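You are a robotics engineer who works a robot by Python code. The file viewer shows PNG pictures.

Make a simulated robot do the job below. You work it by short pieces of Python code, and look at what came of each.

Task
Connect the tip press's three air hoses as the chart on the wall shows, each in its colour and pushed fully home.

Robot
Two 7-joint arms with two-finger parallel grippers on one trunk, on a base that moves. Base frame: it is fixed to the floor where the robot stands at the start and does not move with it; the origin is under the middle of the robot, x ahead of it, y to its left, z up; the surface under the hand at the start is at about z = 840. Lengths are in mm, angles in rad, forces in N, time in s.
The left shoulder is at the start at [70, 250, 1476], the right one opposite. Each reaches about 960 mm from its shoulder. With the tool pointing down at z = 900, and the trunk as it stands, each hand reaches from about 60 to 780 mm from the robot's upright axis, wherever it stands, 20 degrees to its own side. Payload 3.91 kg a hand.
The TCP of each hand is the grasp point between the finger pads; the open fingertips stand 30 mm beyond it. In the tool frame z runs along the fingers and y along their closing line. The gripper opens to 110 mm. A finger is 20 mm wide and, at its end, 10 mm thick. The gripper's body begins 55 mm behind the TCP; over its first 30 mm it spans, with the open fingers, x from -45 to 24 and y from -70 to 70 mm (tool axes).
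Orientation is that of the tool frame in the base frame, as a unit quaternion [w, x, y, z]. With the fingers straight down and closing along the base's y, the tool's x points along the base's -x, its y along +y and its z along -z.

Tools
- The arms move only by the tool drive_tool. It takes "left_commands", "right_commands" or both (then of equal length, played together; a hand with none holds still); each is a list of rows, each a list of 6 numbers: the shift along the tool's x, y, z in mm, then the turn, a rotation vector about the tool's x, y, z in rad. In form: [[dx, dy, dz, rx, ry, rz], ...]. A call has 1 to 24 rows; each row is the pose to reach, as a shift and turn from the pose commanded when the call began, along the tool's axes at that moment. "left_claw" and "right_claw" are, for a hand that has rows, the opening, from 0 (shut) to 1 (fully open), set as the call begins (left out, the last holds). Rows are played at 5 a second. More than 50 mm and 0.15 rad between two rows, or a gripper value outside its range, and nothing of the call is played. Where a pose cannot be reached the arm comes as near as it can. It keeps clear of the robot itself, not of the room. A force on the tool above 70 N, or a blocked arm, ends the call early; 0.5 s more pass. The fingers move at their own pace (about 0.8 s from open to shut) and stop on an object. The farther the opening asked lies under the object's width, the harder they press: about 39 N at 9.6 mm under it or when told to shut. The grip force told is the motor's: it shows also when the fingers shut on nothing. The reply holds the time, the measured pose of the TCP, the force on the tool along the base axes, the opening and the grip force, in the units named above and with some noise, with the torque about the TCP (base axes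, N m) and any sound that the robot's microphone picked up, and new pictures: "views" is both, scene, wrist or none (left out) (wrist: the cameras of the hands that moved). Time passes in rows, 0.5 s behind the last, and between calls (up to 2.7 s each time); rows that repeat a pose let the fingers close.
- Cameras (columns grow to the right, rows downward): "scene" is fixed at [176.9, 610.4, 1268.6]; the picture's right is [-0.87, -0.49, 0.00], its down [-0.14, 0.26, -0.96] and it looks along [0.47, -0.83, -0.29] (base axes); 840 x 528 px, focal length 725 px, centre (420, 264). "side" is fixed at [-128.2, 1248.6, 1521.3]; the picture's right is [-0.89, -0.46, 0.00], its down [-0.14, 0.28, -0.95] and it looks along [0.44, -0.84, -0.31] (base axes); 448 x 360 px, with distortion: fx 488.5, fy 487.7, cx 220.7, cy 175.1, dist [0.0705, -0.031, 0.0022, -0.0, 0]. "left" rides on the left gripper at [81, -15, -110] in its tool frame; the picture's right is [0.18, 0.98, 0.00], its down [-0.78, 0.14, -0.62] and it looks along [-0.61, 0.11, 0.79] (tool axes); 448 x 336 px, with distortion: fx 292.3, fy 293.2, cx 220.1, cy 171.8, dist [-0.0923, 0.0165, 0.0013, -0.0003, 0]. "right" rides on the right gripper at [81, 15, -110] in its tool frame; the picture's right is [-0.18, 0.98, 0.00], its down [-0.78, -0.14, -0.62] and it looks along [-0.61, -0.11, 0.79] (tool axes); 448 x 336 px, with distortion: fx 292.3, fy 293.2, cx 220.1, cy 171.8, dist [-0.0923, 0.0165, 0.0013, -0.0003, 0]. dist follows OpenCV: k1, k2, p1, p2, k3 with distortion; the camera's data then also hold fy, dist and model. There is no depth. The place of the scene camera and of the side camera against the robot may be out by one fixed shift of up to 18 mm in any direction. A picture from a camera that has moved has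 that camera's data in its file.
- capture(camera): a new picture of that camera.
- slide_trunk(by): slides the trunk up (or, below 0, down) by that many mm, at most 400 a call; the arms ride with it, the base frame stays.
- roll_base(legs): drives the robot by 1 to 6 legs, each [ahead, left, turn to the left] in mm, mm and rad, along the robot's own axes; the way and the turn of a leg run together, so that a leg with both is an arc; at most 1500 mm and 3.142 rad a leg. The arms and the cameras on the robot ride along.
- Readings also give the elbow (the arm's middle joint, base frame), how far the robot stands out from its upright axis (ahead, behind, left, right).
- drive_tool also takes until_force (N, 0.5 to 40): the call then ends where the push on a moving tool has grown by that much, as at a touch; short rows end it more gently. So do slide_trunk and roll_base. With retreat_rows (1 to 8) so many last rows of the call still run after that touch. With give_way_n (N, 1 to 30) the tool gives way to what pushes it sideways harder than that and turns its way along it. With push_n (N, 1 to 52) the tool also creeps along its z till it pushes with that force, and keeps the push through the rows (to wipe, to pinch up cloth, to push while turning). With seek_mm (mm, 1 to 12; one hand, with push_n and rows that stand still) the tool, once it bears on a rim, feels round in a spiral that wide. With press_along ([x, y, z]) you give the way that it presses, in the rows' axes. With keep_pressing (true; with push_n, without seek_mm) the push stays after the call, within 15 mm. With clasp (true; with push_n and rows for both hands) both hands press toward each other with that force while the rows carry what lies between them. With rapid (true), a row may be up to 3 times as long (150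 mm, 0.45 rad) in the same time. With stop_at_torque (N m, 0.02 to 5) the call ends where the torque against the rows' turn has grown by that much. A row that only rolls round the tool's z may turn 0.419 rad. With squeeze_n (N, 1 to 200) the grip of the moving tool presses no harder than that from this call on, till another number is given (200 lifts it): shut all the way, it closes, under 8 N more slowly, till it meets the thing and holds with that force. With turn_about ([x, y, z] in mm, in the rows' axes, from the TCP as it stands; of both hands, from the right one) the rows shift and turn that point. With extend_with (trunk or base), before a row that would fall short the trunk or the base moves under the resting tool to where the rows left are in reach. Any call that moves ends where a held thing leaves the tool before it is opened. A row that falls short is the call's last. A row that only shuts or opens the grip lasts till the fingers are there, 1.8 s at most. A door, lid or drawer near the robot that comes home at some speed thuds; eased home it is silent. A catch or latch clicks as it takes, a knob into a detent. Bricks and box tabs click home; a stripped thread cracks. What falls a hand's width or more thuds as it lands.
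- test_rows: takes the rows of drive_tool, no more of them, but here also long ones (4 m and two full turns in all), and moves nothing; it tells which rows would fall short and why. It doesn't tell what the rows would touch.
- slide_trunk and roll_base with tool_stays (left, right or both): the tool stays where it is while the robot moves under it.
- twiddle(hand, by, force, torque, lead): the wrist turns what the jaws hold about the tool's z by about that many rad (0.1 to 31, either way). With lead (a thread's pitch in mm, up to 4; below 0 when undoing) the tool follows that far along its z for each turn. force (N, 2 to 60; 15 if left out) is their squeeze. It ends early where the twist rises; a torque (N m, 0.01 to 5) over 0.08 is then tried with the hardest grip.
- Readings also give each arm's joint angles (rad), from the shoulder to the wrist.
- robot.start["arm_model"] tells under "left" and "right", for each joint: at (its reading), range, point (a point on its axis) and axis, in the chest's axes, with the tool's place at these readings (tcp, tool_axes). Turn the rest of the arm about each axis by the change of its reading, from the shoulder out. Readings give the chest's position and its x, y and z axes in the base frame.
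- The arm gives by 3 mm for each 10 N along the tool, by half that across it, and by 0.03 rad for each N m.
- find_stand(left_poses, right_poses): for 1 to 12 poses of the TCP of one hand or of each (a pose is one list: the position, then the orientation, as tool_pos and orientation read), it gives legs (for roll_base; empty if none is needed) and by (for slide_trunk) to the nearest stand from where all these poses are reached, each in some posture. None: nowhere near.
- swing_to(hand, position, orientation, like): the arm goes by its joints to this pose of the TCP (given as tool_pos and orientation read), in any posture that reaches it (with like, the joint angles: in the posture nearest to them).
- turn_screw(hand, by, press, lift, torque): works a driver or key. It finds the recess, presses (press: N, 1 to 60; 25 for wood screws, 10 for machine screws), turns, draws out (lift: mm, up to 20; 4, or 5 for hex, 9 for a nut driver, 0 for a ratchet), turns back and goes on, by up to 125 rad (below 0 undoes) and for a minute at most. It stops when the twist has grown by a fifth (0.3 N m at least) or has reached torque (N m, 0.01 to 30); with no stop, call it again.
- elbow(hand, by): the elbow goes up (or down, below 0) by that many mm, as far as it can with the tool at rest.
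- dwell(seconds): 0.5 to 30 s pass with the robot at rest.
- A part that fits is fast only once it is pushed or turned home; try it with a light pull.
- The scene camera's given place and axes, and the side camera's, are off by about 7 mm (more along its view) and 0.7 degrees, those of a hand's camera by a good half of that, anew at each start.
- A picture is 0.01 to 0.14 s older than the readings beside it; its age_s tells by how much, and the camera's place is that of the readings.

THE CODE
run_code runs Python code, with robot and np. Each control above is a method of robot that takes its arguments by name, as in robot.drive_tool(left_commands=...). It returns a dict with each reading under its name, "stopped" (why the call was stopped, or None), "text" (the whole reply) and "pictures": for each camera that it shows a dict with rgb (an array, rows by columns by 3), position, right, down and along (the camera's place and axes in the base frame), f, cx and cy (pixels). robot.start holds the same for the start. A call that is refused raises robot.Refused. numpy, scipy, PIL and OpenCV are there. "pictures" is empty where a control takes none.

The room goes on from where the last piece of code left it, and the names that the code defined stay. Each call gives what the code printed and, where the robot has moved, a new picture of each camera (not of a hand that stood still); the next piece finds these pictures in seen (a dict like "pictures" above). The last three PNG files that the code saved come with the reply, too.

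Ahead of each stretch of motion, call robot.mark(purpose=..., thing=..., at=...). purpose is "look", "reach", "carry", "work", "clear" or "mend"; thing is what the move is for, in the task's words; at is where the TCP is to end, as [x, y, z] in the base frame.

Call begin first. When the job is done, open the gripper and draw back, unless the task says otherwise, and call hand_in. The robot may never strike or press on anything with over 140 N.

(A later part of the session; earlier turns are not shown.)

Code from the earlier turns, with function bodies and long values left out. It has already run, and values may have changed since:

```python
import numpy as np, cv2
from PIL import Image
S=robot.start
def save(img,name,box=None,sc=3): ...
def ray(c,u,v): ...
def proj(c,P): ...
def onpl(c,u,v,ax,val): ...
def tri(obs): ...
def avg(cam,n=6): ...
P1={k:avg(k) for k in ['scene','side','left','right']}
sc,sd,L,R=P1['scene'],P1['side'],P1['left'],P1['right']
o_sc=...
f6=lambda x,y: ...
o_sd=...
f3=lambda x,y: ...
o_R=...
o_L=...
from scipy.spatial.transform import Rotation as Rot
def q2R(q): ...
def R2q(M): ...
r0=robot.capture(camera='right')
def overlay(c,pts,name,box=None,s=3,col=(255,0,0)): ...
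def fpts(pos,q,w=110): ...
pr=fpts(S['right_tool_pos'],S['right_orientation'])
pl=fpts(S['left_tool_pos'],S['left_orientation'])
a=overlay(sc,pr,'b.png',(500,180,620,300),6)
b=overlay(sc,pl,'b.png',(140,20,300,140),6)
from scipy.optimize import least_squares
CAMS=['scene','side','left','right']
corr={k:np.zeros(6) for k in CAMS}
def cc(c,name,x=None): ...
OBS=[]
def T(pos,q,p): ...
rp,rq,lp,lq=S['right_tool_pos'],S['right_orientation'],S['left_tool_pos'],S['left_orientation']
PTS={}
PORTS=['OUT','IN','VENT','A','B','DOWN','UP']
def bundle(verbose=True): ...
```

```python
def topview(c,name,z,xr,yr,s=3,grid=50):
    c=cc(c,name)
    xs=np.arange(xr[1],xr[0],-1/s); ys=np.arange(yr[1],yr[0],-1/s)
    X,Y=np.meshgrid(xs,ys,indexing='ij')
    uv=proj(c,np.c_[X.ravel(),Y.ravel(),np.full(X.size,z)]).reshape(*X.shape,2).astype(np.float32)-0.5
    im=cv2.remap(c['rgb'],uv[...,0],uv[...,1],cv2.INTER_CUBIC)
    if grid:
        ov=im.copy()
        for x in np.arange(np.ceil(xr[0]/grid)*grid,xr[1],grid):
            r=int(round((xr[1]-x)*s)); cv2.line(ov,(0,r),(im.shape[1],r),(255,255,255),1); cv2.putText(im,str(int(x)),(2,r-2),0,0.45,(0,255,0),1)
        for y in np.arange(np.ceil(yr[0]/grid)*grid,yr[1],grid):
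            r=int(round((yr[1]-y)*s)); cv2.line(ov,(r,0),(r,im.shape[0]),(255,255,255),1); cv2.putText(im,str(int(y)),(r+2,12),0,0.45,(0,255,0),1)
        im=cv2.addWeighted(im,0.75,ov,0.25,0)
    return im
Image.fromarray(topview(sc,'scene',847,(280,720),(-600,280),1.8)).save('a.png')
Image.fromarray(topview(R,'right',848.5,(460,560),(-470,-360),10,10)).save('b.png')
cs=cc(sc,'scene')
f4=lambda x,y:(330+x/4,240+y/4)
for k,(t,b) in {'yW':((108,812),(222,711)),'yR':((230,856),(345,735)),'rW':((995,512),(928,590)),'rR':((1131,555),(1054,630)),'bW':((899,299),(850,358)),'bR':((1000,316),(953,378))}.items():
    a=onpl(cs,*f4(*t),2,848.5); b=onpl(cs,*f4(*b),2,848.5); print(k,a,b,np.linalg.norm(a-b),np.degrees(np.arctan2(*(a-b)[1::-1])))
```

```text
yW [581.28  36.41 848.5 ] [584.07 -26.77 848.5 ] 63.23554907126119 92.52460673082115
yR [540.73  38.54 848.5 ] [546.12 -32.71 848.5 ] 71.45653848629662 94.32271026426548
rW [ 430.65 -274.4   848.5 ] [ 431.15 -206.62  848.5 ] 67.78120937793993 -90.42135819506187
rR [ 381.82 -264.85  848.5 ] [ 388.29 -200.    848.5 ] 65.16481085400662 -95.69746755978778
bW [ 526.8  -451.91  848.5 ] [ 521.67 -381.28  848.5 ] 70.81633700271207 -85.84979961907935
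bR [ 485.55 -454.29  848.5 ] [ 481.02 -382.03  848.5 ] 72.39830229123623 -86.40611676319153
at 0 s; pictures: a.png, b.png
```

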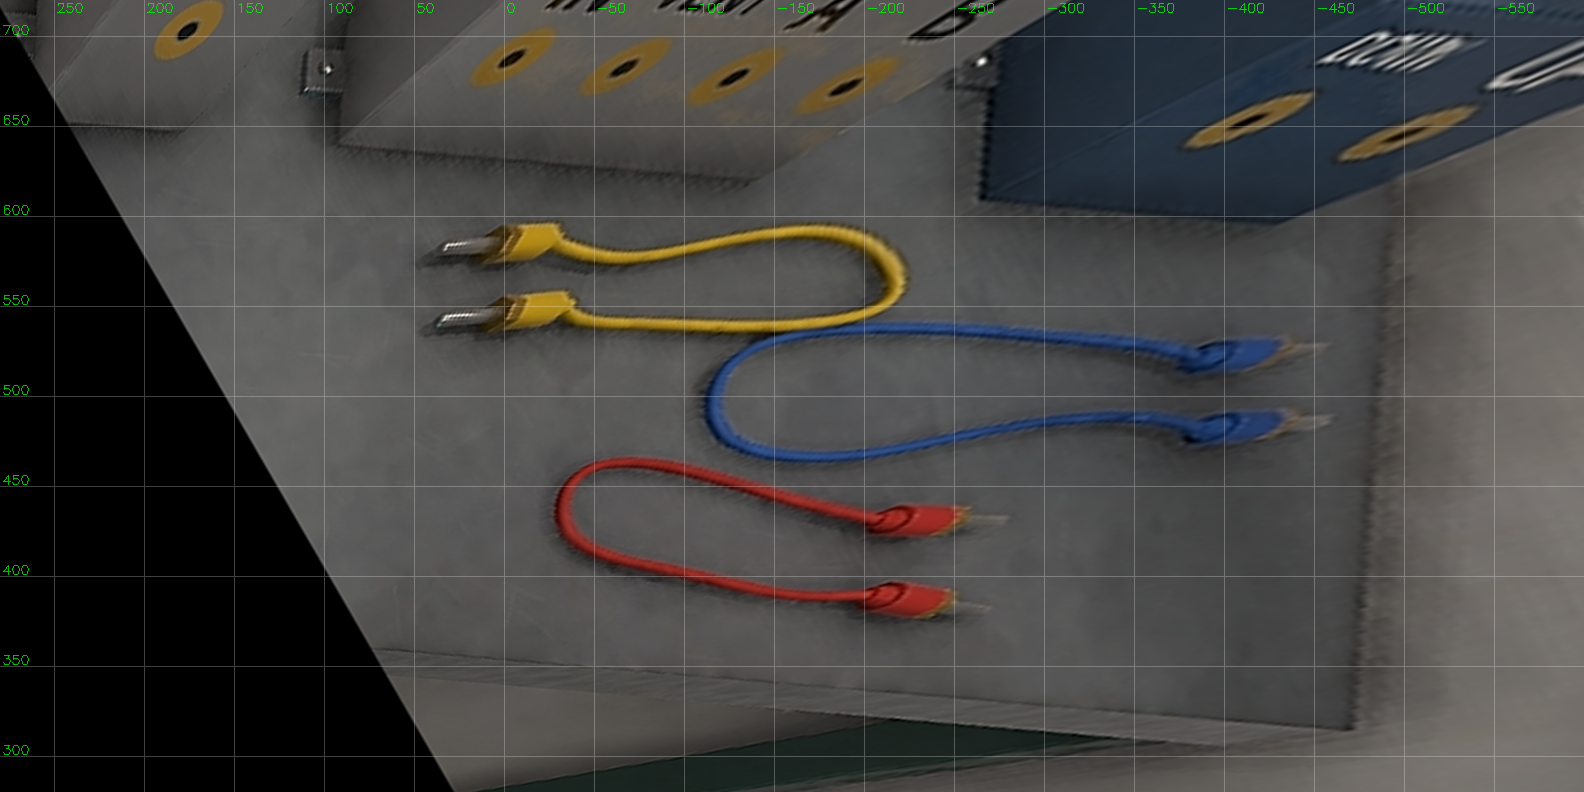

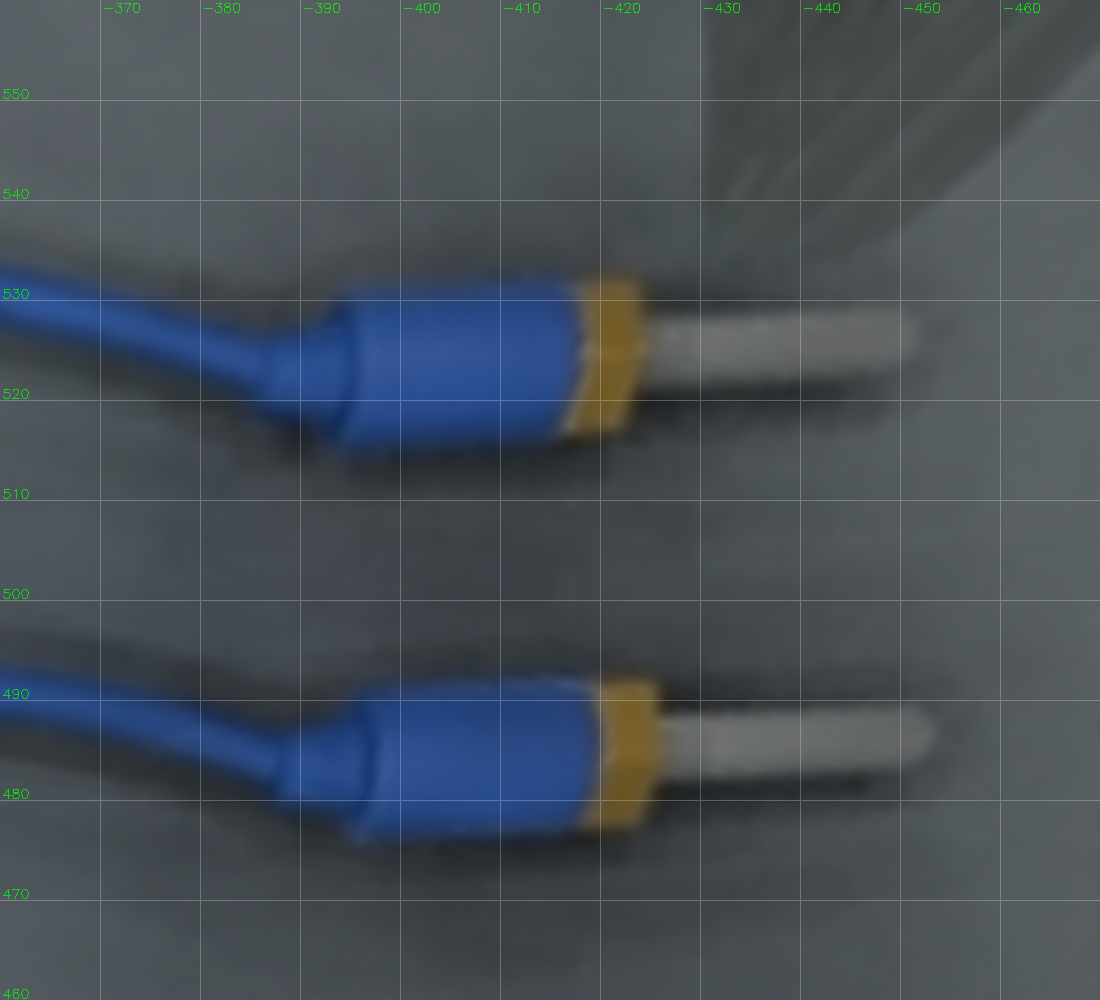

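```python
cs,cl,cr,cd=cc(sc,'scene'),cc(L,'left'),cc(R,'right'),cc(sd,'side')
print('dial',tri([(cs,168.3,399),(cl,843/3,207/3)]))
print('block FL top',tri([(cs,60+706/3,290+131/3),(cl,440/3,120/3)]))
print('block FR top',tri([(cs,60+791/3,290+94/3),(cl,320/3,96/3)]))
yaw=np.radians(-4.6); N=np.array([np.cos(yaw),np.sin(yaw),0]); Lat=np.array([-np.sin(yaw),np.cos(yaw),0])
def onplane(c,u,v,p0,n):
    o,d=ray(c,u,v); return o+d*((p0-o)@n)/(d@n)
save(sc['rgb'],'a.png',(370,70,530,350),4)
save(sc['rgb'],'b.png',(500,60,840,300),4)
pc=(PTS['DOWN']+PTS['UP'])/2
for nm,uv in {'platen':(460,261),'ram':(461,208),'cyltop':(464,85),'headfront bottom':(487,187),'headfront top':(487,157)}.items():
    p=onplane(cs,*uv,pc,Lat); print(nm,p,(p-pc)@N)
for uv in [(520,302),(693,338),(600,318)]: print(onpl(cs,*uv,2,840))
```

```text
dial (array([662.58, 213.48, 959.76]), [0.2, 0.2])
block FL top (array([656.02,  43.18, 963.96]), [0.8, 0.8])
block FR top (array([654.7 ,  -5.77, 962.01]), [1.0, 1.0])
platen [ 659.5  -369.39  940.12] 50.45652107535476
ram [ 660.11 -369.44 1025.23] 51.07171323340634
cyltop [ 660.29 -369.45 1209.45] 51.246687747089354
headfront bottom [ 616.16 -365.9  1063.  ] 6.973558471152748
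headfront top [ 617.94 -366.04 1107.64] 8.758398159284846
[ 606.77 -502.29  840.  ]
[ 317.71 -486.14  840.  ]
[ 464.86 -497.21  840.  ]
at 0 s; pictures: a.png, b.png
```

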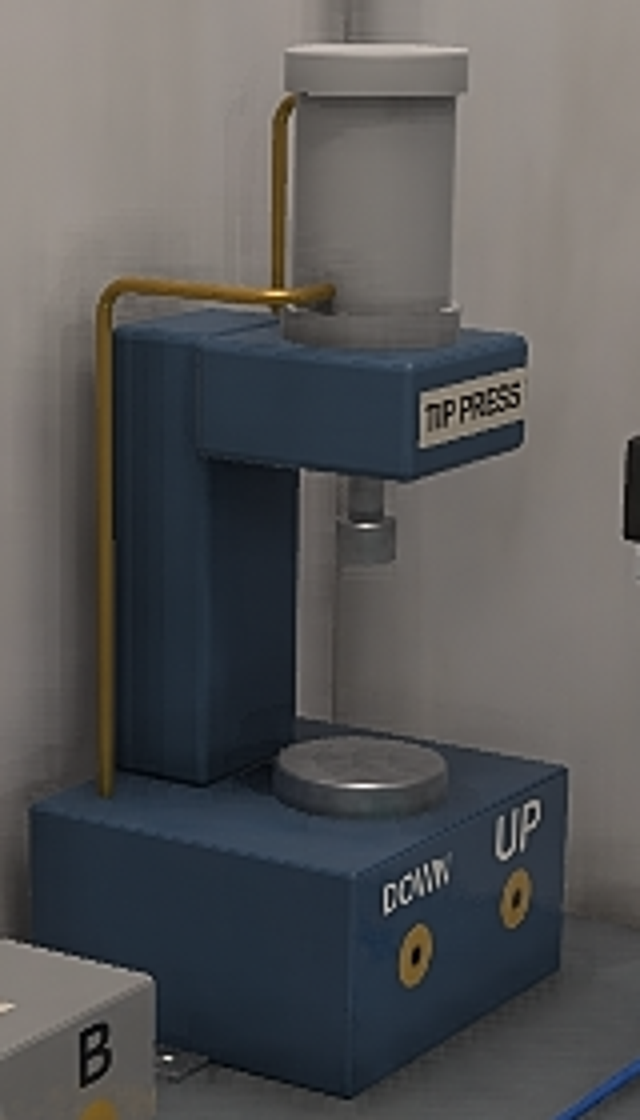

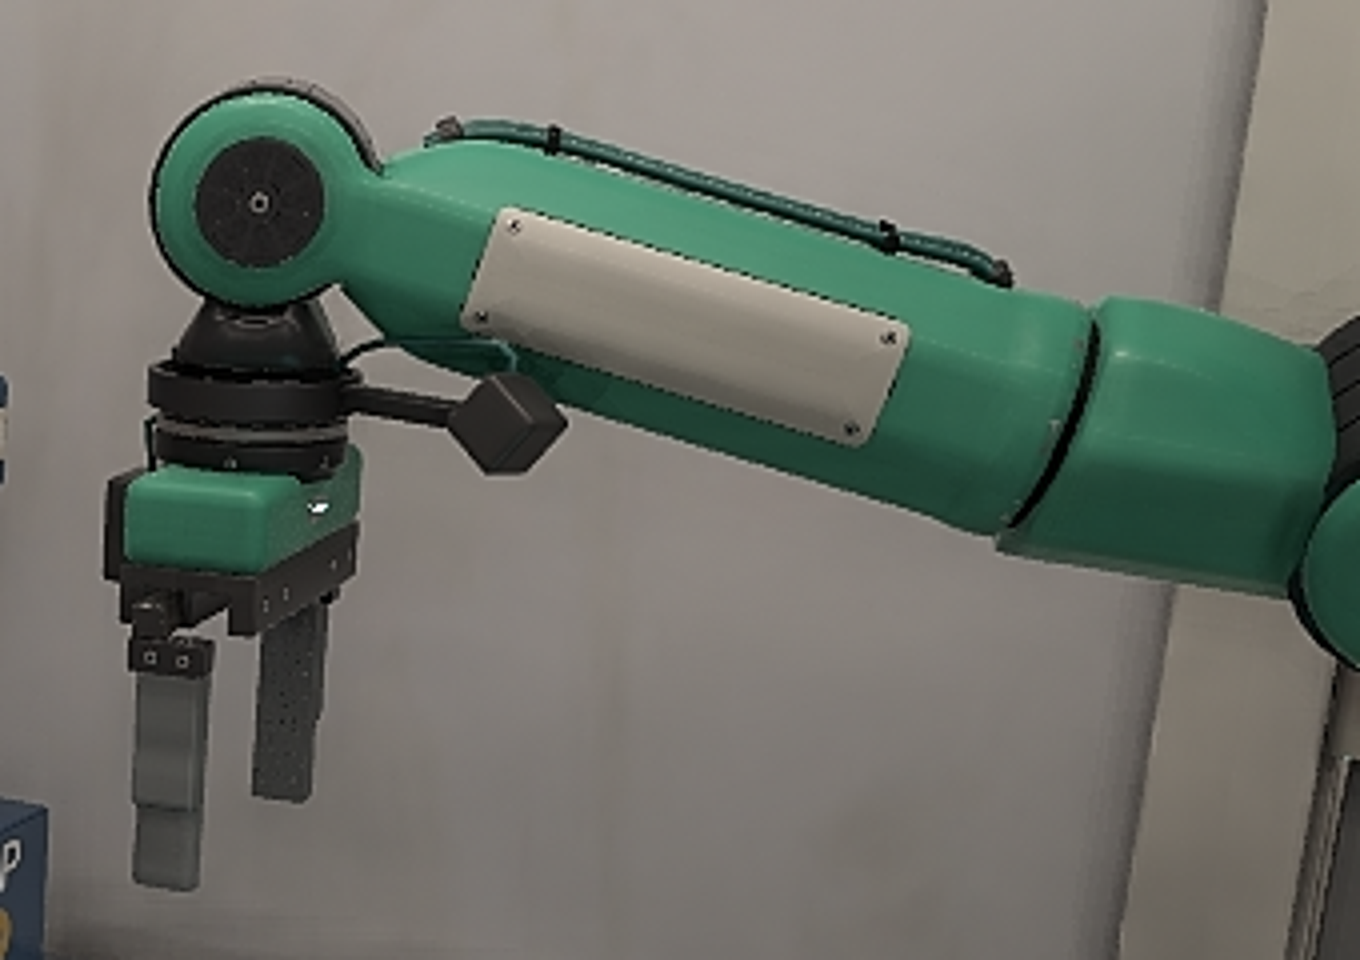

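```python
print('back wall via chart corners')
for a,b,nm in [((101.5,310),(111.3,190.5),'chartBL'),((356,231),(191.7,158),'chartBR'),((62,4),(104.5,90.5),'chartTL')]:
    print(nm,tri([(cs,*a),(cd,*b)]))
# back wall/bench junction from left cam
for uv in [(100/3,228/3),(500/3,322/3),(700/3,370/3)]: print('bench back',onpl(cl,*uv,2,840))
for uv in [(20/3,70/3),(110/3,290/3),(205/3,500/3)]: print('bench right',onpl(cr,*uv,2,840))
im=np.hstack([np.array(Image.fromarray(sc['rgb']).crop((640,0,840,528)).resize((400,1056))),np.array(Image.fromarray(sd['rgb']).crop((208,0,448,360)).resize((704,1056),Image.BICUBIC))])
Image.fromarray(np.clip(im*1.5,0,255).astype(np.uint8)).save('a.png')
bw=onpl(cl,500/3,322/3,2,840)
print('corner',onplane(cs,458,40,bw,N), onplane(cd,229,120,bw,N))
```

```text
back wall via chart corners
chartBL (array([815.7 , 159.31, 998.56]), [0.3, 0.3])
chartBR (array([ 771.63, -246.86, 1001.32]), [0.8, 0.8])
chartTL (array([ 816.29,  157.48, 1301.28]), [2.7, 2.7])
bench back [ 781.76 -180.02  840.  ]
bench back [802.44  60.11 840.  ]
bench back [812.3  186.52 840.  ]
bench right [ 415.03 -498.96  840.  ]
bench right [ 485.01 -507.81  840.  ]
bench right [ 573.72 -517.22  840.  ]
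corner [ 754.55 -535.18 1273.47] [ 755.31 -525.64 1094.96]
at 0 s; pictures: a.png
```

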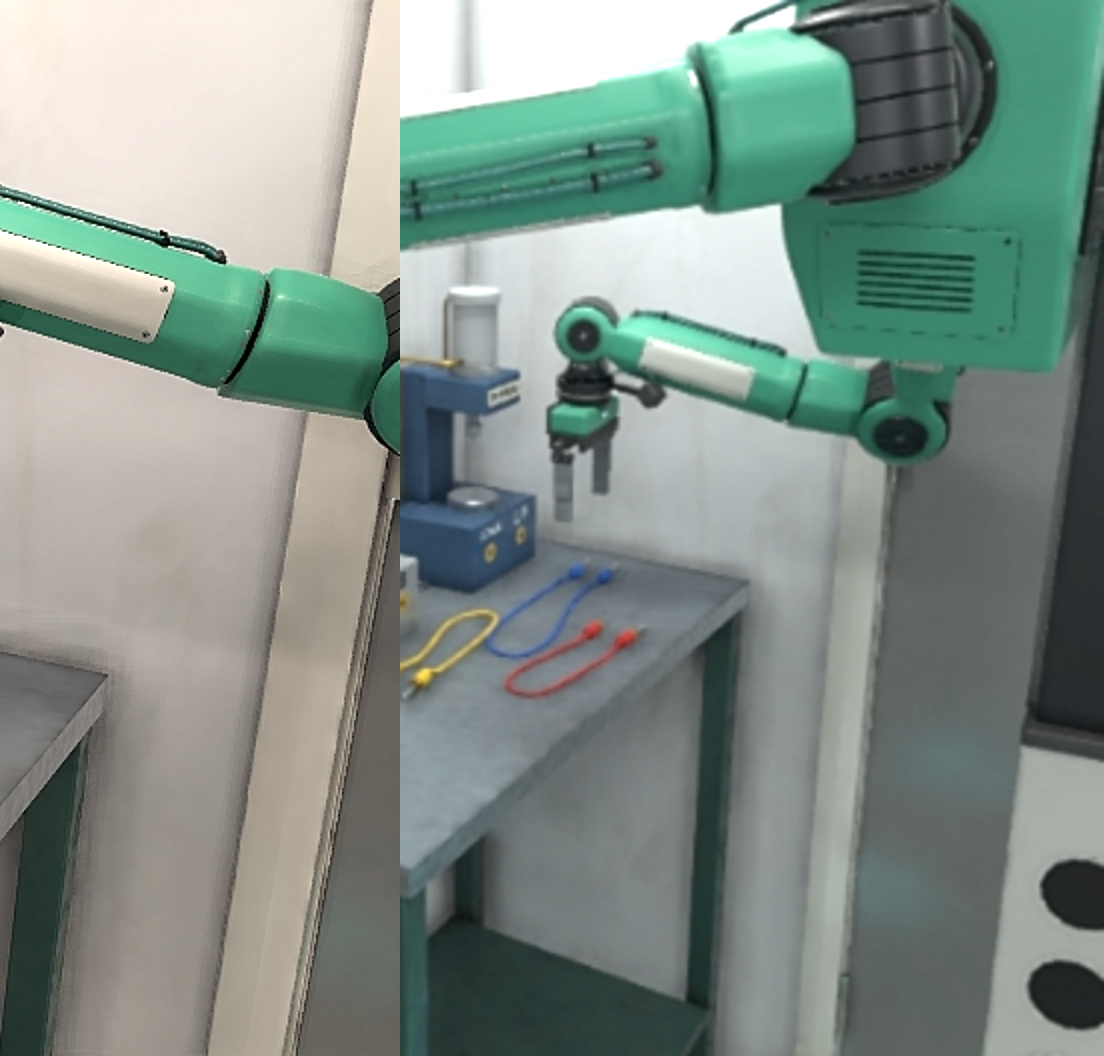

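```python
AM=S['arm_model']
def fk(side,q,chest=np.array([3.7,-0.6,1475.7]),Rc=np.array(S['chest axes']).T):
    m=AM[side]; Rm=np.eye(3); t=np.zeros(3); pts=[]
    for i in range(7):
        p=Rm@np.array(m['point'][i])+t; a=Rm@np.array(m['axis'][i]); a/=np.linalg.norm(a); pts.append(p)
        Ri=Rot.from_rotvec(a*(q[i]-m['at'][i])).as_matrix(); Rm=Ri@Rm; t=Ri@(t-p)+p
    return chest+Rc@(Rm@np.array(m['tcp'])+t), Rc@Rm@np.array(m['tool_axes']).T, [chest+Rc@p for p in pts]
def Rtool(psi,t,roll=0):
    psi,t=np.radians(psi),np.radians(t); f=np.array([np.cos(psi),np.sin(psi),0]); up=np.array([0,0,1.])
    z=f*np.sin(t)-up*np.cos(t); x=-f*np.cos(t)-up*np.sin(t)
    return Rot.from_rotvec(f*np.radians(roll)).as_matrix()@np.c_[x,np.cross(z,x),z]
def ikpath(side,q,p1,R1,chest,n=25):
    p0,R0,_=fk(side,q,chest); rv=Rot.from_matrix(R1@R0.T).as_rotvec(); q=np.array(q,float)
    for s in np.linspace(0,1,n+1)[1:]:
        pt=p0+(p1-p0)*s; Rt=Rot.from_rotvec(rv*s).as_matrix()@R0
        for it in range(3):
            def e(q):
                p,Rm,_=fk(side,q,chest); return np.r_[(pt-p)/300,Rot.from_matrix(Rt@Rm.T).as_rotvec()]
            e0=e(q); J=np.array([(e(q+1e-5*np.eye(7)[i])-e0)/1e-5 for i in range(7)]).T
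            q=q-J.T@np.linalg.solve(J@J.T+1e-4*np.eye(6),e0)
    return q,np.linalg.norm(e(q))*300
keyp=[('yR',(544,-10,870),94,24),('OUT',(632,216,903),-4.6,24),('yW',(583,-10,870),92,15),('IN',(621,51,905),-4.6,15),('bW',(524,-400,870),-86,18),('A',(611,-63,905),-4.6,18),('bR',(484,-400,870),-86,18),('UP',(582,-403,905),-4.6,18),('rW',(431,-220,870),-90,18),('B',(607,-120,905),-4.6,18),('rR',(386,-212,870),-95,18),('DOWN',(589,-324,905),-4.6,18)]
for d,dz in ((0,0),(160,0),(200,-40)):
    ch=np.array([3.7,-0.6+d,1475.7+dz]); q=np.array(S['right_joint angles']); print('shift',d,dz)
    for nm,p,psi,t in keyp:
        q,er=ikpath('right',q,np.array(p,float),Rtool(psi,t),ch,10); print('  ',nm,q,round(er,1),fk('right',q,ch)[2][3].round())
Rr=q2R(rq)
for uv in [(105/3,688/3),(1205/3,560/3),(20/3,845/3),(1310/3,720/3),(45/3,865/3),(1285/3,750/3)]:
    p=onplane(cr,*uv,T(rp,rq,(24,0,0)),Rr[:,0]); print(Rr.T@(p-rp))
print(robot.test_rows(right_commands=[[0,100,0,0,0,0]])['text'])
```

```text
shift 0 0
   yR [ 0.43  0.13 -0.76  1.16  0.77 -1.21 -1.12] 0.0 [ 249. -290. 1121.]
   OUT [ 0.7  -0.57 -0.53  0.34 -0.41 -0.97  1.02] 23.7 [ 294.  -25. 1234.]
   yW [ 0.49  0.01 -0.66  1.01  0.54 -1.29 -1.11] 0.0 [ 272. -242. 1131.]
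   IN [ 0.45 -0.31 -0.39  0.94 -0.23 -1.26  0.61] 0.0 [ 251. -121. 1144.]
   bW [ 0.18  0.01  0.22  1.35 -0.33 -1.44  1.3 ] 0.0 [ 160. -261. 1086.]
   A [ 0.32 -0.11 -0.37  1.24 -0.13 -1.29  0.49] 0.0 [ 210. -199. 1105.]
   bR [ 0.08  0.    0.23  1.47 -0.32 -1.46  1.29] 0.0 [ 120. -256. 1079.]
   UP [ 0.18  0.37 -0.08  1.39  0.35 -1.24  0.09] 0.0 [ 154. -393. 1112.]
   rW [-0.07 -0.27  0.05  1.6  -0.58 -1.5   1.54] 0.0 [  63. -146. 1089.]
   B [ 0.28 -0.03 -0.33  1.32 -0.06 -1.31  0.42] 0.0 [ 197. -232. 1097.]
   rR [-0.17 -0.3   0.04  1.69 -0.61 -1.51  1.6 ] 0.0 [  24. -132. 1096.]
   DOWN [ 0.19  0.28 -0.16  1.43  0.24 -1.27  0.21] 0.0 [ 162. -356. 1101.]
shift 160 0
   yR [ 0.36  0.37 -0.61  1.26  0.92 -1.27 -1.33] 0.0 [ 215. -223. 1128.]
   OUT [ 0.41 -0.32 -0.41  0.95 -0.36 -1.12  0.66] 0.0 [ 237.   42. 1138.]
   yW [ 0.44  0.29 -0.61  1.15  0.73 -1.32 -1.26] 0.0 [ 248. -192. 1133.]
   IN [ 0.34 -0.05 -0.33  1.23 -0.05 -1.34  0.42] 0.0 [ 221.  -62. 1107.]
   bW [ 0.26  0.24  0.34  1.14 -0.15 -1.33  1.14] 0.0 [ 185. -193. 1107.]
   A [ 0.26  0.12 -0.24  1.37  0.08 -1.29  0.3 ] 0.0 [ 189. -132. 1097.]
   bR [ 0.15  0.23  0.38  1.27 -0.13 -1.36  1.11] 0.0 [ 146. -187. 1095.]
   UP [ 0.25  0.52  0.07  1.12  0.55 -1.15 -0.21] 0.0 [ 174. -290. 1146.]
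   rW [-0.04 -0.07  0.26  1.61 -0.36 -1.48  1.33] 0.0 [  73.  -68. 1076.]
   B [ 0.24  0.2  -0.19  1.38  0.16 -1.28  0.24] 0.0 [ 181. -165. 1099.]
   rR [-0.13 -0.11  0.27  1.7  -0.38 -1.49  1.39] 0.0 [  36.  -52. 1079.]
   DOWN [ 0.22  0.47 -0.03  1.26  0.47 -1.18 -0.04] 0.0 [ 166. -269. 1131.]
shift 200 -40
   yR [ 0.34  0.45 -0.55  1.37  0.96 -1.35 -1.32] 0.0 [ 206. -214. 1098.]
   OUT [ 0.37 -0.24 -0.41  1.17 -0.29 -1.25  0.58] 0.0 [ 225.   54. 1082.]
   yW [ 0.43  0.38 -0.58  1.28  0.79 -1.4  -1.25] 0.0 [ 241. -189. 1102.]
   IN [ 0.34  0.03 -0.32  1.37  0.03 -1.45  0.39] 0.0 [ 219.  -56. 1065.]
   bW [ 0.27  0.31  0.36  1.19 -0.09 -1.4   1.09] 0.0 [ 187. -181. 1076.]
   A [ 0.26  0.19 -0.21  1.47  0.16 -1.39  0.27] 0.0 [ 189. -123. 1061.]
   bR [ 0.17  0.3   0.4   1.31 -0.07 -1.43  1.06] 0.0 [ 149. -175. 1064.]
   UP [ 0.27  0.58  0.11  1.13  0.6  -1.22 -0.26] 0.0 [ 177. -272. 1121.]
   rW [-0.03  0.01  0.28  1.69 -0.28 -1.58  1.28] 0.0 [  75.  -60. 1036.]
   B [ 0.24  0.28 -0.16  1.47  0.24 -1.37  0.21] 0.0 [ 181. -157. 1067.]
   rR [-0.13 -0.03  0.3   1.79 -0.3  -1.59  1.34] 0.0 [  37.  -44. 1037.]
   DOWN [ 0.23  0.53  0.01  1.29  0.54 -1.25 -0.07] 0.0 [ 166. -254. 1106.]
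[ 24.   -54.51 -54.19]
[ 24.    53.69 -54.96]
[ 24.   -53.39 -72.59]
[ 24.    53.25 -72.89]
[ 24.   -49.39 -74.76]
[ 24.    50.18 -75.11]
every row is in reach
at 0 s; pictures: scene, side
```

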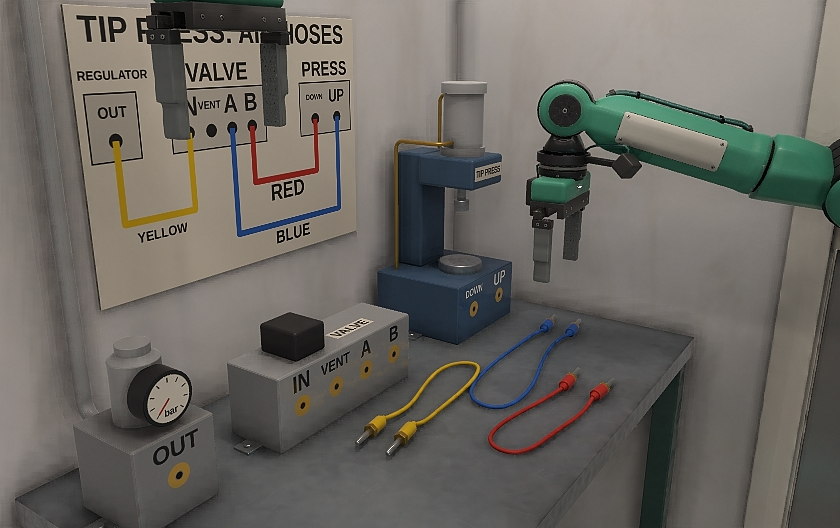

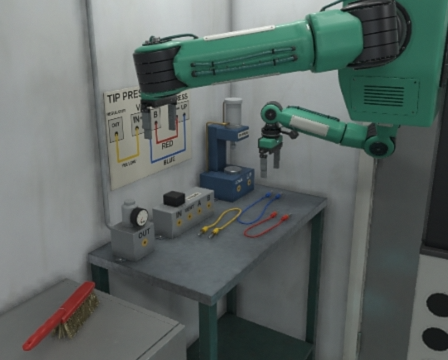

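```python
ST={'r':S}
def show(r):
    ST['r']=r
    p=np.array(r['right_tool_pos']); Rm=q2R(r['right_orientation'])
    f=-Rm[:,0]; psi=np.degrees(np.arctan2(-Rm[0,1]*1,Rm[1,1])); t=np.degrees(np.arcsin(-Rm[2,0]))
    print('t',r['time_s'],'stopped',r['stopped'],'| pos',p,'yaw %.1f lean %.1f roll %.1f'%(psi,t,np.degrees(np.arcsin(Rm[2,1]))),'| F',r['right_ft_force'],'M',r['right_moment'],'w',r['right_width'],'g',r['right_grip_force'],'| elbow',r['right_elbow'],'q',r['right_joint angles'])
    for l in r['text'].split('\n'):
        if not l.startswith(('left_','right_','time_s','trunk travel','robot x','stands out','chest ')): print('   >',l)
    return r
robot.mark(purpose='reach',thing='yellow hose',at=[484,-138,998])
r=robot.roll_base(legs=[[0,180,0]])
print(r['text']); show(r);
```

```text
time_s: 2.0
left_tool_pos: [641.7, 318.8, 1220.3]
left_orientation: [-0.001, -0.003, 1.0, 0.0]
left_ft_force: [0.3, -0.6, 0.1]
left_moment: [-0.04, -0.02, -0.01]
left_width: 110.0
left_grip_force: 0.1
left_joint angles: [1.393, 0.524, -1.468, 1.531, 1.415, -1.576, 1.0]
left_elbow: [422.3, 614.4, 1413.4]
right_tool_pos: [483.9, -133.9, 1000.0]
right_orientation: [-0.001, -0.002, 1.0, -0.002]
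right_ft_force: [-0.4, 0.9, 0.1]
right_moment: [0.02, -0.02, -0.01]
right_width: 110.0
right_grip_force: 0.1
right_joint angles: [0.11, 0.41, -0.178, 1.82, 0.438, -1.834, 0.269]
right_elbow: [131.7, -225.6, 1111.9]
trunk travel left (down, up): [-911.0, 29.0]
robot x, y, heading: [-1.1, 181.3, 0.002]
stands out: [697.0, 290.0, 510.0, 480.0]
chest position: [5.3, 184.2, 1476.3]
chest axes: [[1.0, 0.0027, -0.0036], [-0.0027, 1.0, -0.0011], [0.0036, 0.0011, 1.0]]
t 2.0 stopped None | pos [ 483.9 -133.9 1000. ] yaw 0.2 lean -0.1 roll -0.2 | F [-0.4, 0.9, 0.1] M [0.02, -0.02, -0.01] w 110.0 g 0.1 | elbow [131.7, -225.6, 1111.9] q [0.11, 0.41, -0.178, 1.82, 0.438, -1.834, 0.269]
at 2 s; pictures: scene, right, left, side
```

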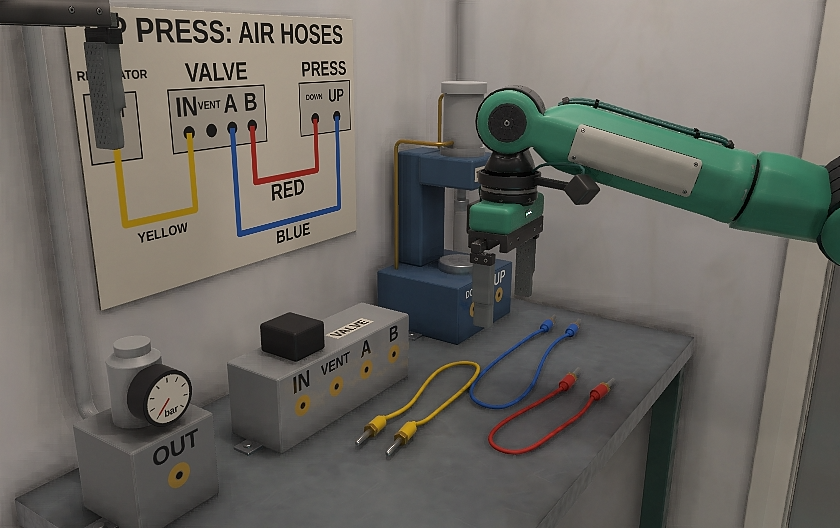

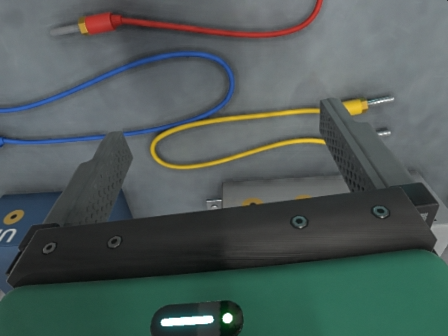

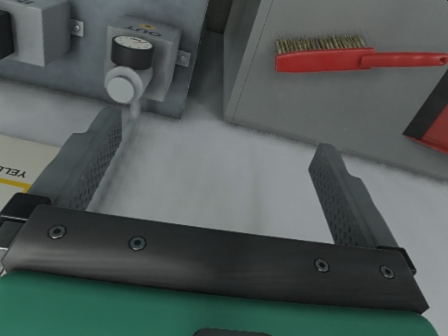

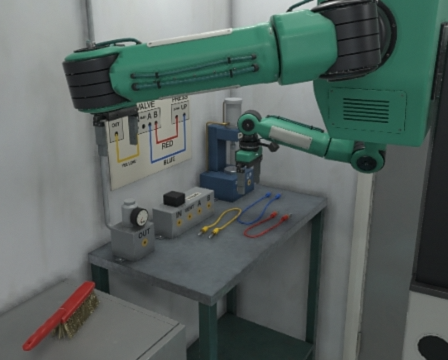

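```python
R2=avg('right',4); sc2=avg('scene',4)
print(R2['position'],seen['right']['position'],R2['age_s'],seen['right']['age_s'])
save(R2['rgb'],'a.png',None,3)
Image.fromarray(topview(R2,'right',847.5,(510,610),(-60,60),10,10)).save('b.png')
Image.fromarray(topview(R2,'right',847.5,(380,480),(-290,-170),10,10)).save('c.png')
```

```text
[ 404.9 -117.3 1109.7] [ 404.9 -117.3 1109.7] 0.038 0.038
at 2 s; pictures: a.png, b.png, c.png
```

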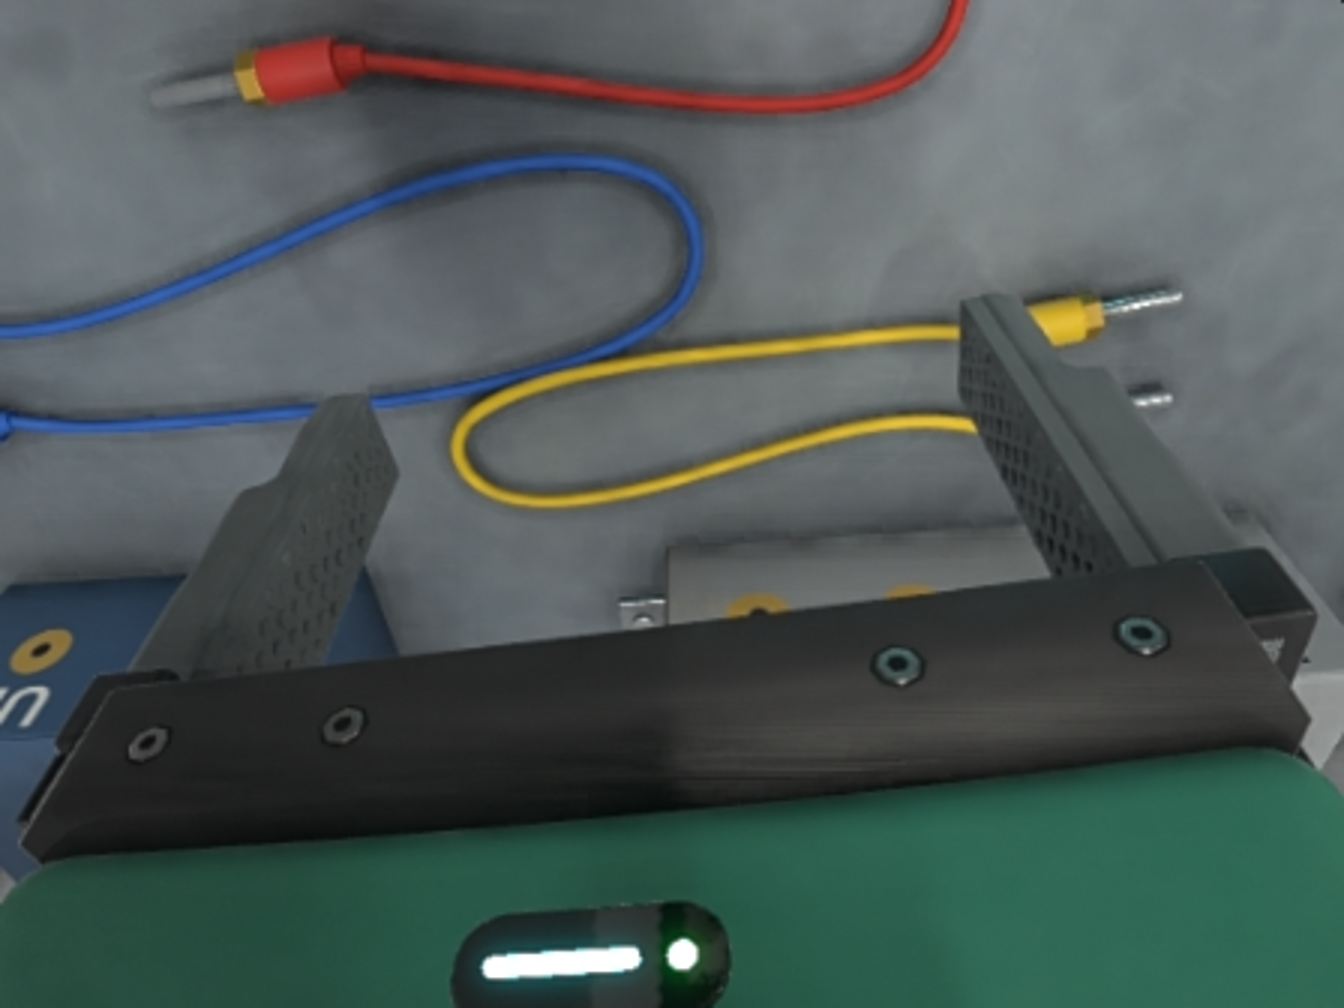

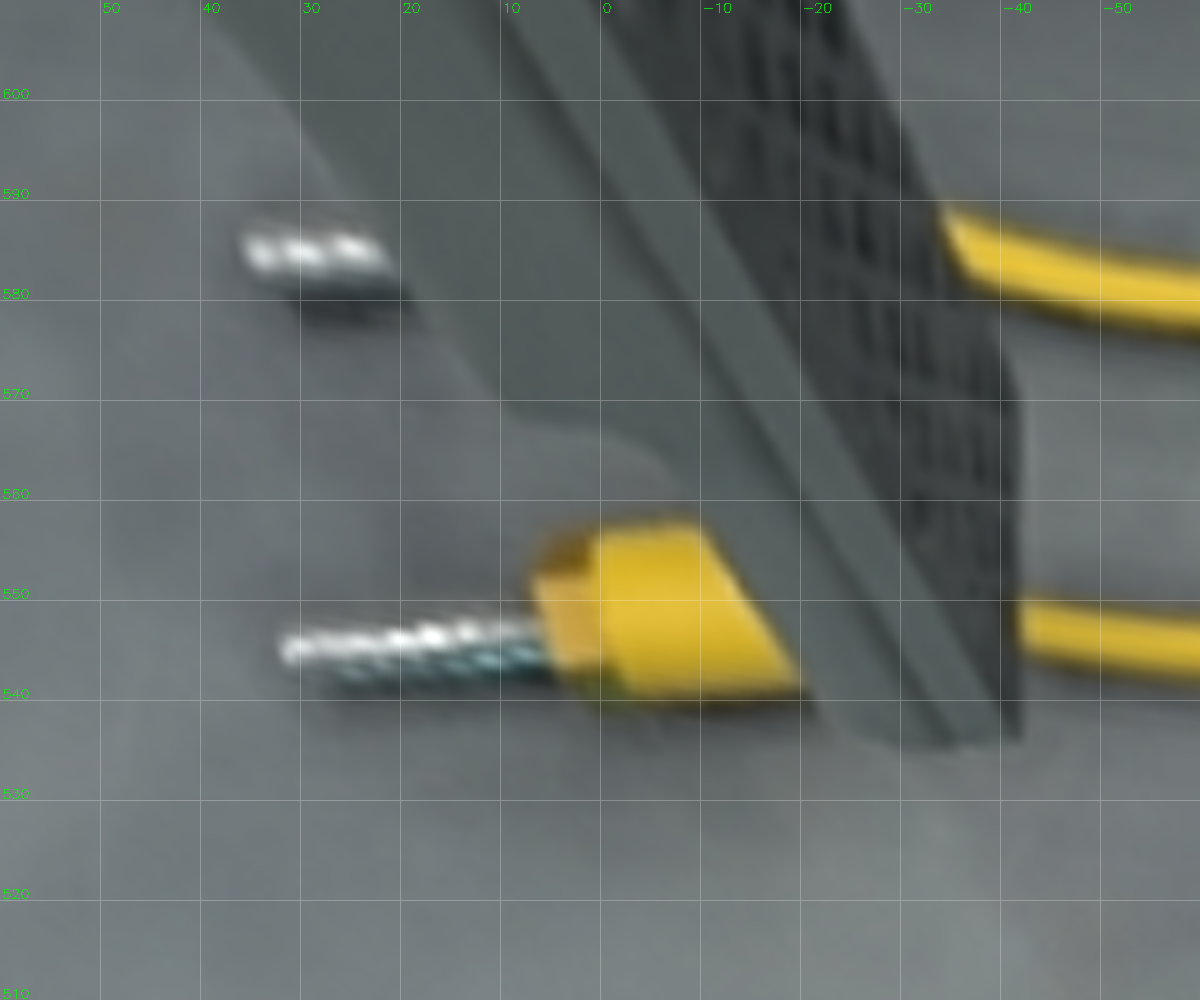

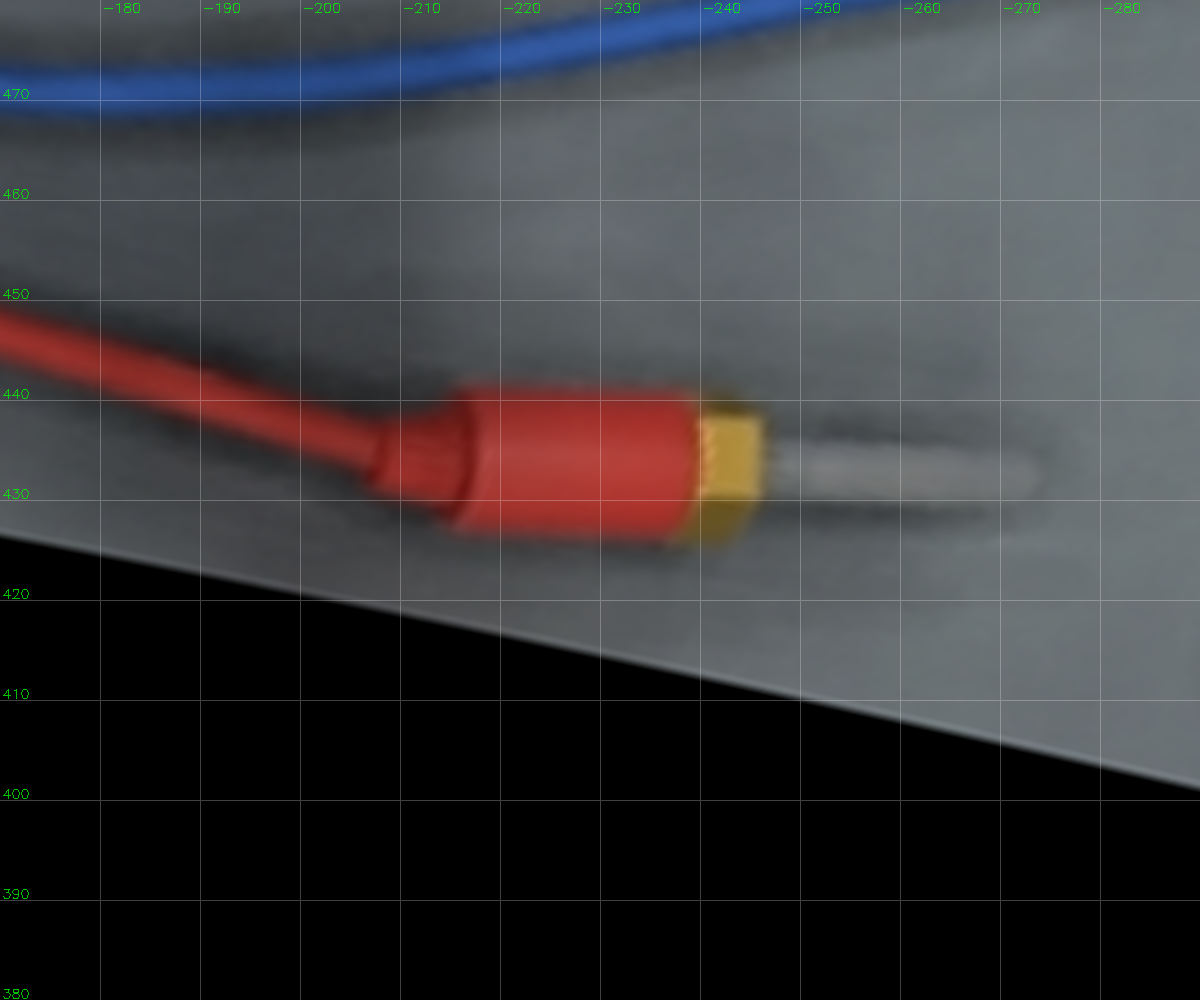

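```python
from scipy.interpolate import PchipInterpolator, CubicSpline
from scipy.spatial.transform import Slerp
def cur():
    r=ST['r']; return np.array(r['right_tool_pos'],float),q2R(r['right_orientation'])
CMD={'p':cur()[0],'R':cur()[1]}
def path(wps,vmax=38,wmax=0.125,nmin=3,start=None):
    p0,R0=start or (CMD['p'],CMD['R'])
    Ps=[p0]+[np.array(w[0],float) for w in wps]; Rs=[R0]+[w[1] for w in wps]
    d=[max(np.linalg.norm(Ps[i+1]-Ps[i])/vmax,Rot.from_matrix(Rs[i+1]@Rs[i].T).magnitude()/wmax,1e-3) for i in range(len(wps))]
    s=np.r_[0,np.cumsum(d)]; f=PchipInterpolator(s,np.array(Ps)) if len(wps)>1 else (lambda x:Ps[0]+np.outer(x/s[-1],Ps[1]-Ps[0]))
    sl=Slerp(s,Rot.from_matrix(np.array(Rs)))
    n=int(min(24,max(nmin,np.ceil(s[-1]+2))))
    w=np.ones(n)
    if n>=6: w[0]=w[-1]=0.3; w[1]=w[-2]=0.75
    elif n>=3: w[0]=w[-1]=0.55
    x=np.clip(np.cumsum(w)/w.sum()*s[-1],0,s[-1])
    return list(zip(f(x),sl(x).as_matrix()))
def rows(poses):
    p0,R0=CMD['p'],CMD['R']
    return [[float(v) for v in np.r_[R0.T@(p-p0),Rot.from_matrix(R0.T@Rm).as_rotvec()]] for p,Rm in poses]
def play(poses,claw=None,test=True,**kw):
    rw=rows(poses)
    if test:
        tx=robot.test_rows(right_commands=rw)['text']
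        if 'every row is in reach' not in tx: print('TEST:',tx); return None
    if claw is not None: kw['right_claw']=claw
    r=robot.drive_tool(right_commands=rw,**kw); show(r)
    if r['stopped'] or any(k in kw for k in('push_n','give_way_n')): CMD['p'],CMD['R']=cur()
    else:
        CMD['p'],CMD['R']=np.array(poses[-1][0]),poses[-1][1]
        e=cur()[0]-CMD['p']; er=Rot.from_matrix(cur()[1]@CMD['R'].T).as_rotvec(); print('   err',e,np.degrees(er))
    return r
ZP=847.5; LG=47.
def gz(t): return 30-(6.3-10*np.sin(np.radians(t)))/np.cos(np.radians(t))
def dirv(psi): return np.array([np.cos(np.radians(psi)),np.sin(np.radians(psi)),0])
def grasp_pose(tip,psi,t,roll=0):
    Rm=Rtool(psi,t,roll); G=np.array([tip[0],tip[1],ZP])-LG*dirv(psi); return G-Rm[:,2]*gz(t),Rm
pg,Rg=grasp_pose((544,33),97,20)
ph=pg+np.array([0,0,45.])
print(pg,ph)
robot.mark(purpose='reach',thing='yellow hose plug',at=pg.round().tolist())
ps=path([(ph,Rg)]); print(len(ps))
r=play(ps,claw=32/110)
```

```text
[550.85 -22.79 872.81] [550.85 -22.79 917.81]
16
t 6.2 stopped None | pos [550.6 -22.6 917.7] yaw 97.1 lean 20.6 roll -0.1 | F [0.0, 0.4, 0.2] M [-0.01, 0.0, -0.05] w 31.6 g 0.0 | elbow [214.2, -233.8, 1144.1] q [0.365, 0.459, -0.59, 1.407, 0.916, -1.389, -1.302]
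   > right joints allow a turn about the tool's z of: [4.014, -1.745]
   err [-0.25  0.19 -0.11] [ 0.57 -0.07  0.14]
at 6 s; pictures: scene, right, side
```

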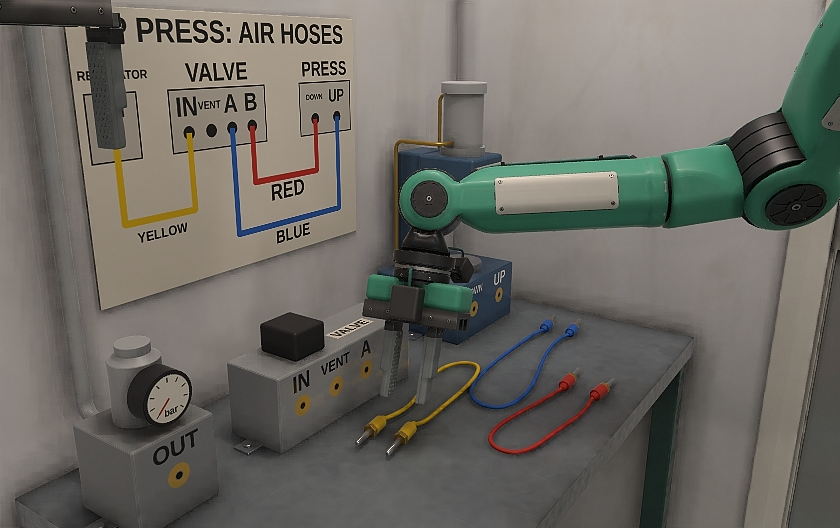

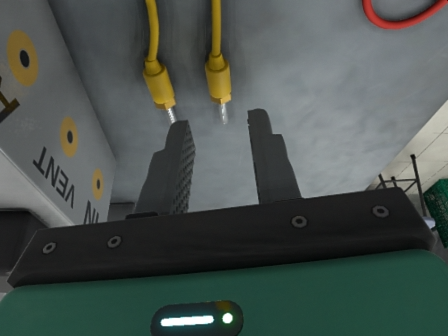

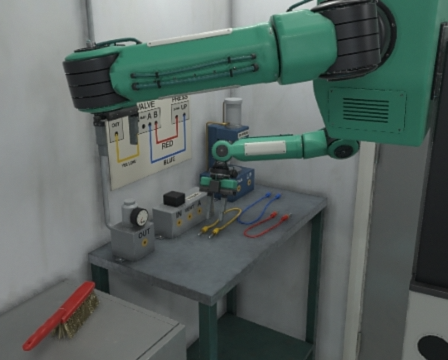

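```python
def hole(c,uv,rad=7):
    # centroid of the dark hole inside the brass ring (continuous pixel coords)
    img=c['rgb'].astype(float); u,v=uv; x0,y0=int(u)-rad,int(v)-rad
    if x0<0 or y0<0 or x0+2*rad+1>img.shape[1] or y0+2*rad+1>img.shape[0]: return None
    pa=cv2.resize(img[y0:y0+2*rad+1,x0:x0+2*rad+1,0].astype(np.float32),None,fx=8,fy=8,interpolation=cv2.INTER_CUBIC)
    n=pa.shape[0]; Y,X=np.mgrid[:n,:n]; m=np.hypot(X+.5-(u-x0)*8,Y+.5-(v-y0)*8)<rad*8*0.6
    k=np.argmin(np.where(m,pa,1e9)); lo=pa.ravel()[k]; hi=np.percentile(pa,80)
    nl,lab=cv2.connectedComponents((pa<(lo+hi)/2).astype(np.uint8)); mm=lab==lab.ravel()[k]
    return x0+(X[mm].mean()+.5)/8,y0+(Y[mm].mean()+.5)/8,mm.sum()/64
PLUG=[(0,0.5),(1,2.2),(3,3.2),(29,3.2),(29,7.7),(34,7.7),(34,7.4),(58,7.4),(58,4),(66,4)]
def draw_plug(im,c,tip,d,box,s,col=(0,255,0)):
    d=np.array(d,float); d/=np.linalg.norm(d); tip=np.array(tip,float)
    v=tip-40*d-c['position']; a=np.cross(d,v); a/=np.linalg.norm(a); b=np.cross(d,a)
    P=lambda X:((proj(c,X)-box[:2])*s).round().astype(np.int32).reshape(-1,1,2)
    for sg in(1,-1): cv2.polylines(im,[P([tip-d*l+sg*a*r for l,r in PLUG])],False,col,1,cv2.LINE_AA)
    th=np.linspace(0,2*np.pi,30)
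    for l,r in((29,7.7),(58,7.4)): cv2.polylines(im,[P(tip-d*l+r*(np.outer(np.cos(th),a)+np.outer(np.sin(th),b)))],True,col,1,cv2.LINE_AA)
def view(c,name,center,half,s,plugs=(),pts=(),rings=(),gain=1.0):
    c=cc(c,name); u,v=proj(c,center); box=np.array([int(u-half[0]),int(v-half[1]),int(u-half[0])+2*half[0],int(v-half[1])+2*half[1]])
    im=np.array(Image.fromarray(c['rgb']).crop(tuple(box)).resize((2*half[0]*s,2*half[1]*s),Image.BICUBIC))
    im=np.clip(im*gain,0,255).astype(np.uint8)
    for tip,d in plugs: draw_plug(im,c,tip,d,box,s)
    for p in pts:
        x,y=((proj(c,p)-box[:2])*s).round().astype(int); cv2.drawMarker(im,(int(x),int(y)),(255,0,255),cv2.MARKER_CROSS,9,1)
    th=np.linspace(0,2*np.pi,40)
    for p in rings:
        for r in (3.5,12):
            X=p+r*(np.outer(np.cos(th),Lat)+np.outer(np.sin(th),[0,0,1])); cv2.polylines(im,[((proj(c,X)-box[:2])*s).round().astype(np.int32).reshape(-1,1,2)],True,(0,255,255),1,cv2.LINE_AA)
    print(name,'box',box,'s',s)
    return im
def put(name,*ims):
    h=max(i.shape[0] for i in ims); Image.fromarray(np.hstack([np.pad(i,((0,h-i.shape[0]),(0,4),(0,0))) for i in ims])).save(name)
R3=avg('right',4); sc3=avg('scene',4)
for k in ['A','VENT','IN']:
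    uv=proj(cc(R3,'right'),PTS[k]); h=hole(R3,uv,9 if k=='A' else 6); print(k,uv,h)
uv=proj(cc(R2,'right'),PTS['UP']); print('UP',uv,hole(R2,uv,5))
for k in PORTS: print(k,o_sc[k],hole(sc,o_sc[k],5))
put('a.png',view(R3,'right',(565,0,847),(60,55),9,plugs=[((544,33,ZP),dirv(97)),((584,35,ZP),dirv(95))]))
put('b.png',view(sc3,'scene',(565,0,860),(50,50),9,plugs=[((544,33,ZP),dirv(97)),((584,35,ZP),dirv(95))]))
put('c.png',view(R3,'right',PTS['VENT'],(65,100),5,rings=[PTS[k] for k in('A','VENT','IN')]))
```

```text
A [19.28 57.38] (np.float64(24.52477114492006), np.float64(58.679232207323366), np.float64(121.1875))
VENT [ 68.23 138.09] (np.float64(70.00413239481176), np.float64(137.2721646630813), np.float64(49.390625))
IN [ 97.83 185.19] (np.float64(98.45261254019293), np.float64(184.27672829581994), np.float64(24.296875))
UP [ 11.98 216.28] (np.float64(13.794362292051755), np.float64(216.68888632162663), np.float64(16.90625))
OUT (179, 475) (np.float64(179.3494318181818), np.float64(475.3472748316498), np.float64(37.125))
IN (302.7, 405.3) (np.float64(302.90659696521095), np.float64(405.61385085122134), np.float64(21.109375))
VENT (336.3, 386.3) (np.float64(336.7228547459252), np.float64(386.51288350910835), np.float64(16.296875))
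A (366.3, 369.3) (np.float64(366.5516812865497), np.float64(369.62390350877195), np.float64(13.359375))
B (393.7, 353.7) (np.float64(393.99283292231814), np.float64(354.2718094944513), np.float64(12.671875))
DOWN (473.75, 308.75) (np.float64(474.0305616740088), np.float64(308.9887114537445), np.float64(7.09375))
UP (499, 294.5) (np.float64(499.1457301980198), np.float64(294.87314356435644), np.float64(6.3125))
right box [134  39 254 149] s 9
scene box [337 372 437 472] s 9
right box [  3  38 133 238] s 5
at 6 s; pictures: a.png, b.png, c.png
```

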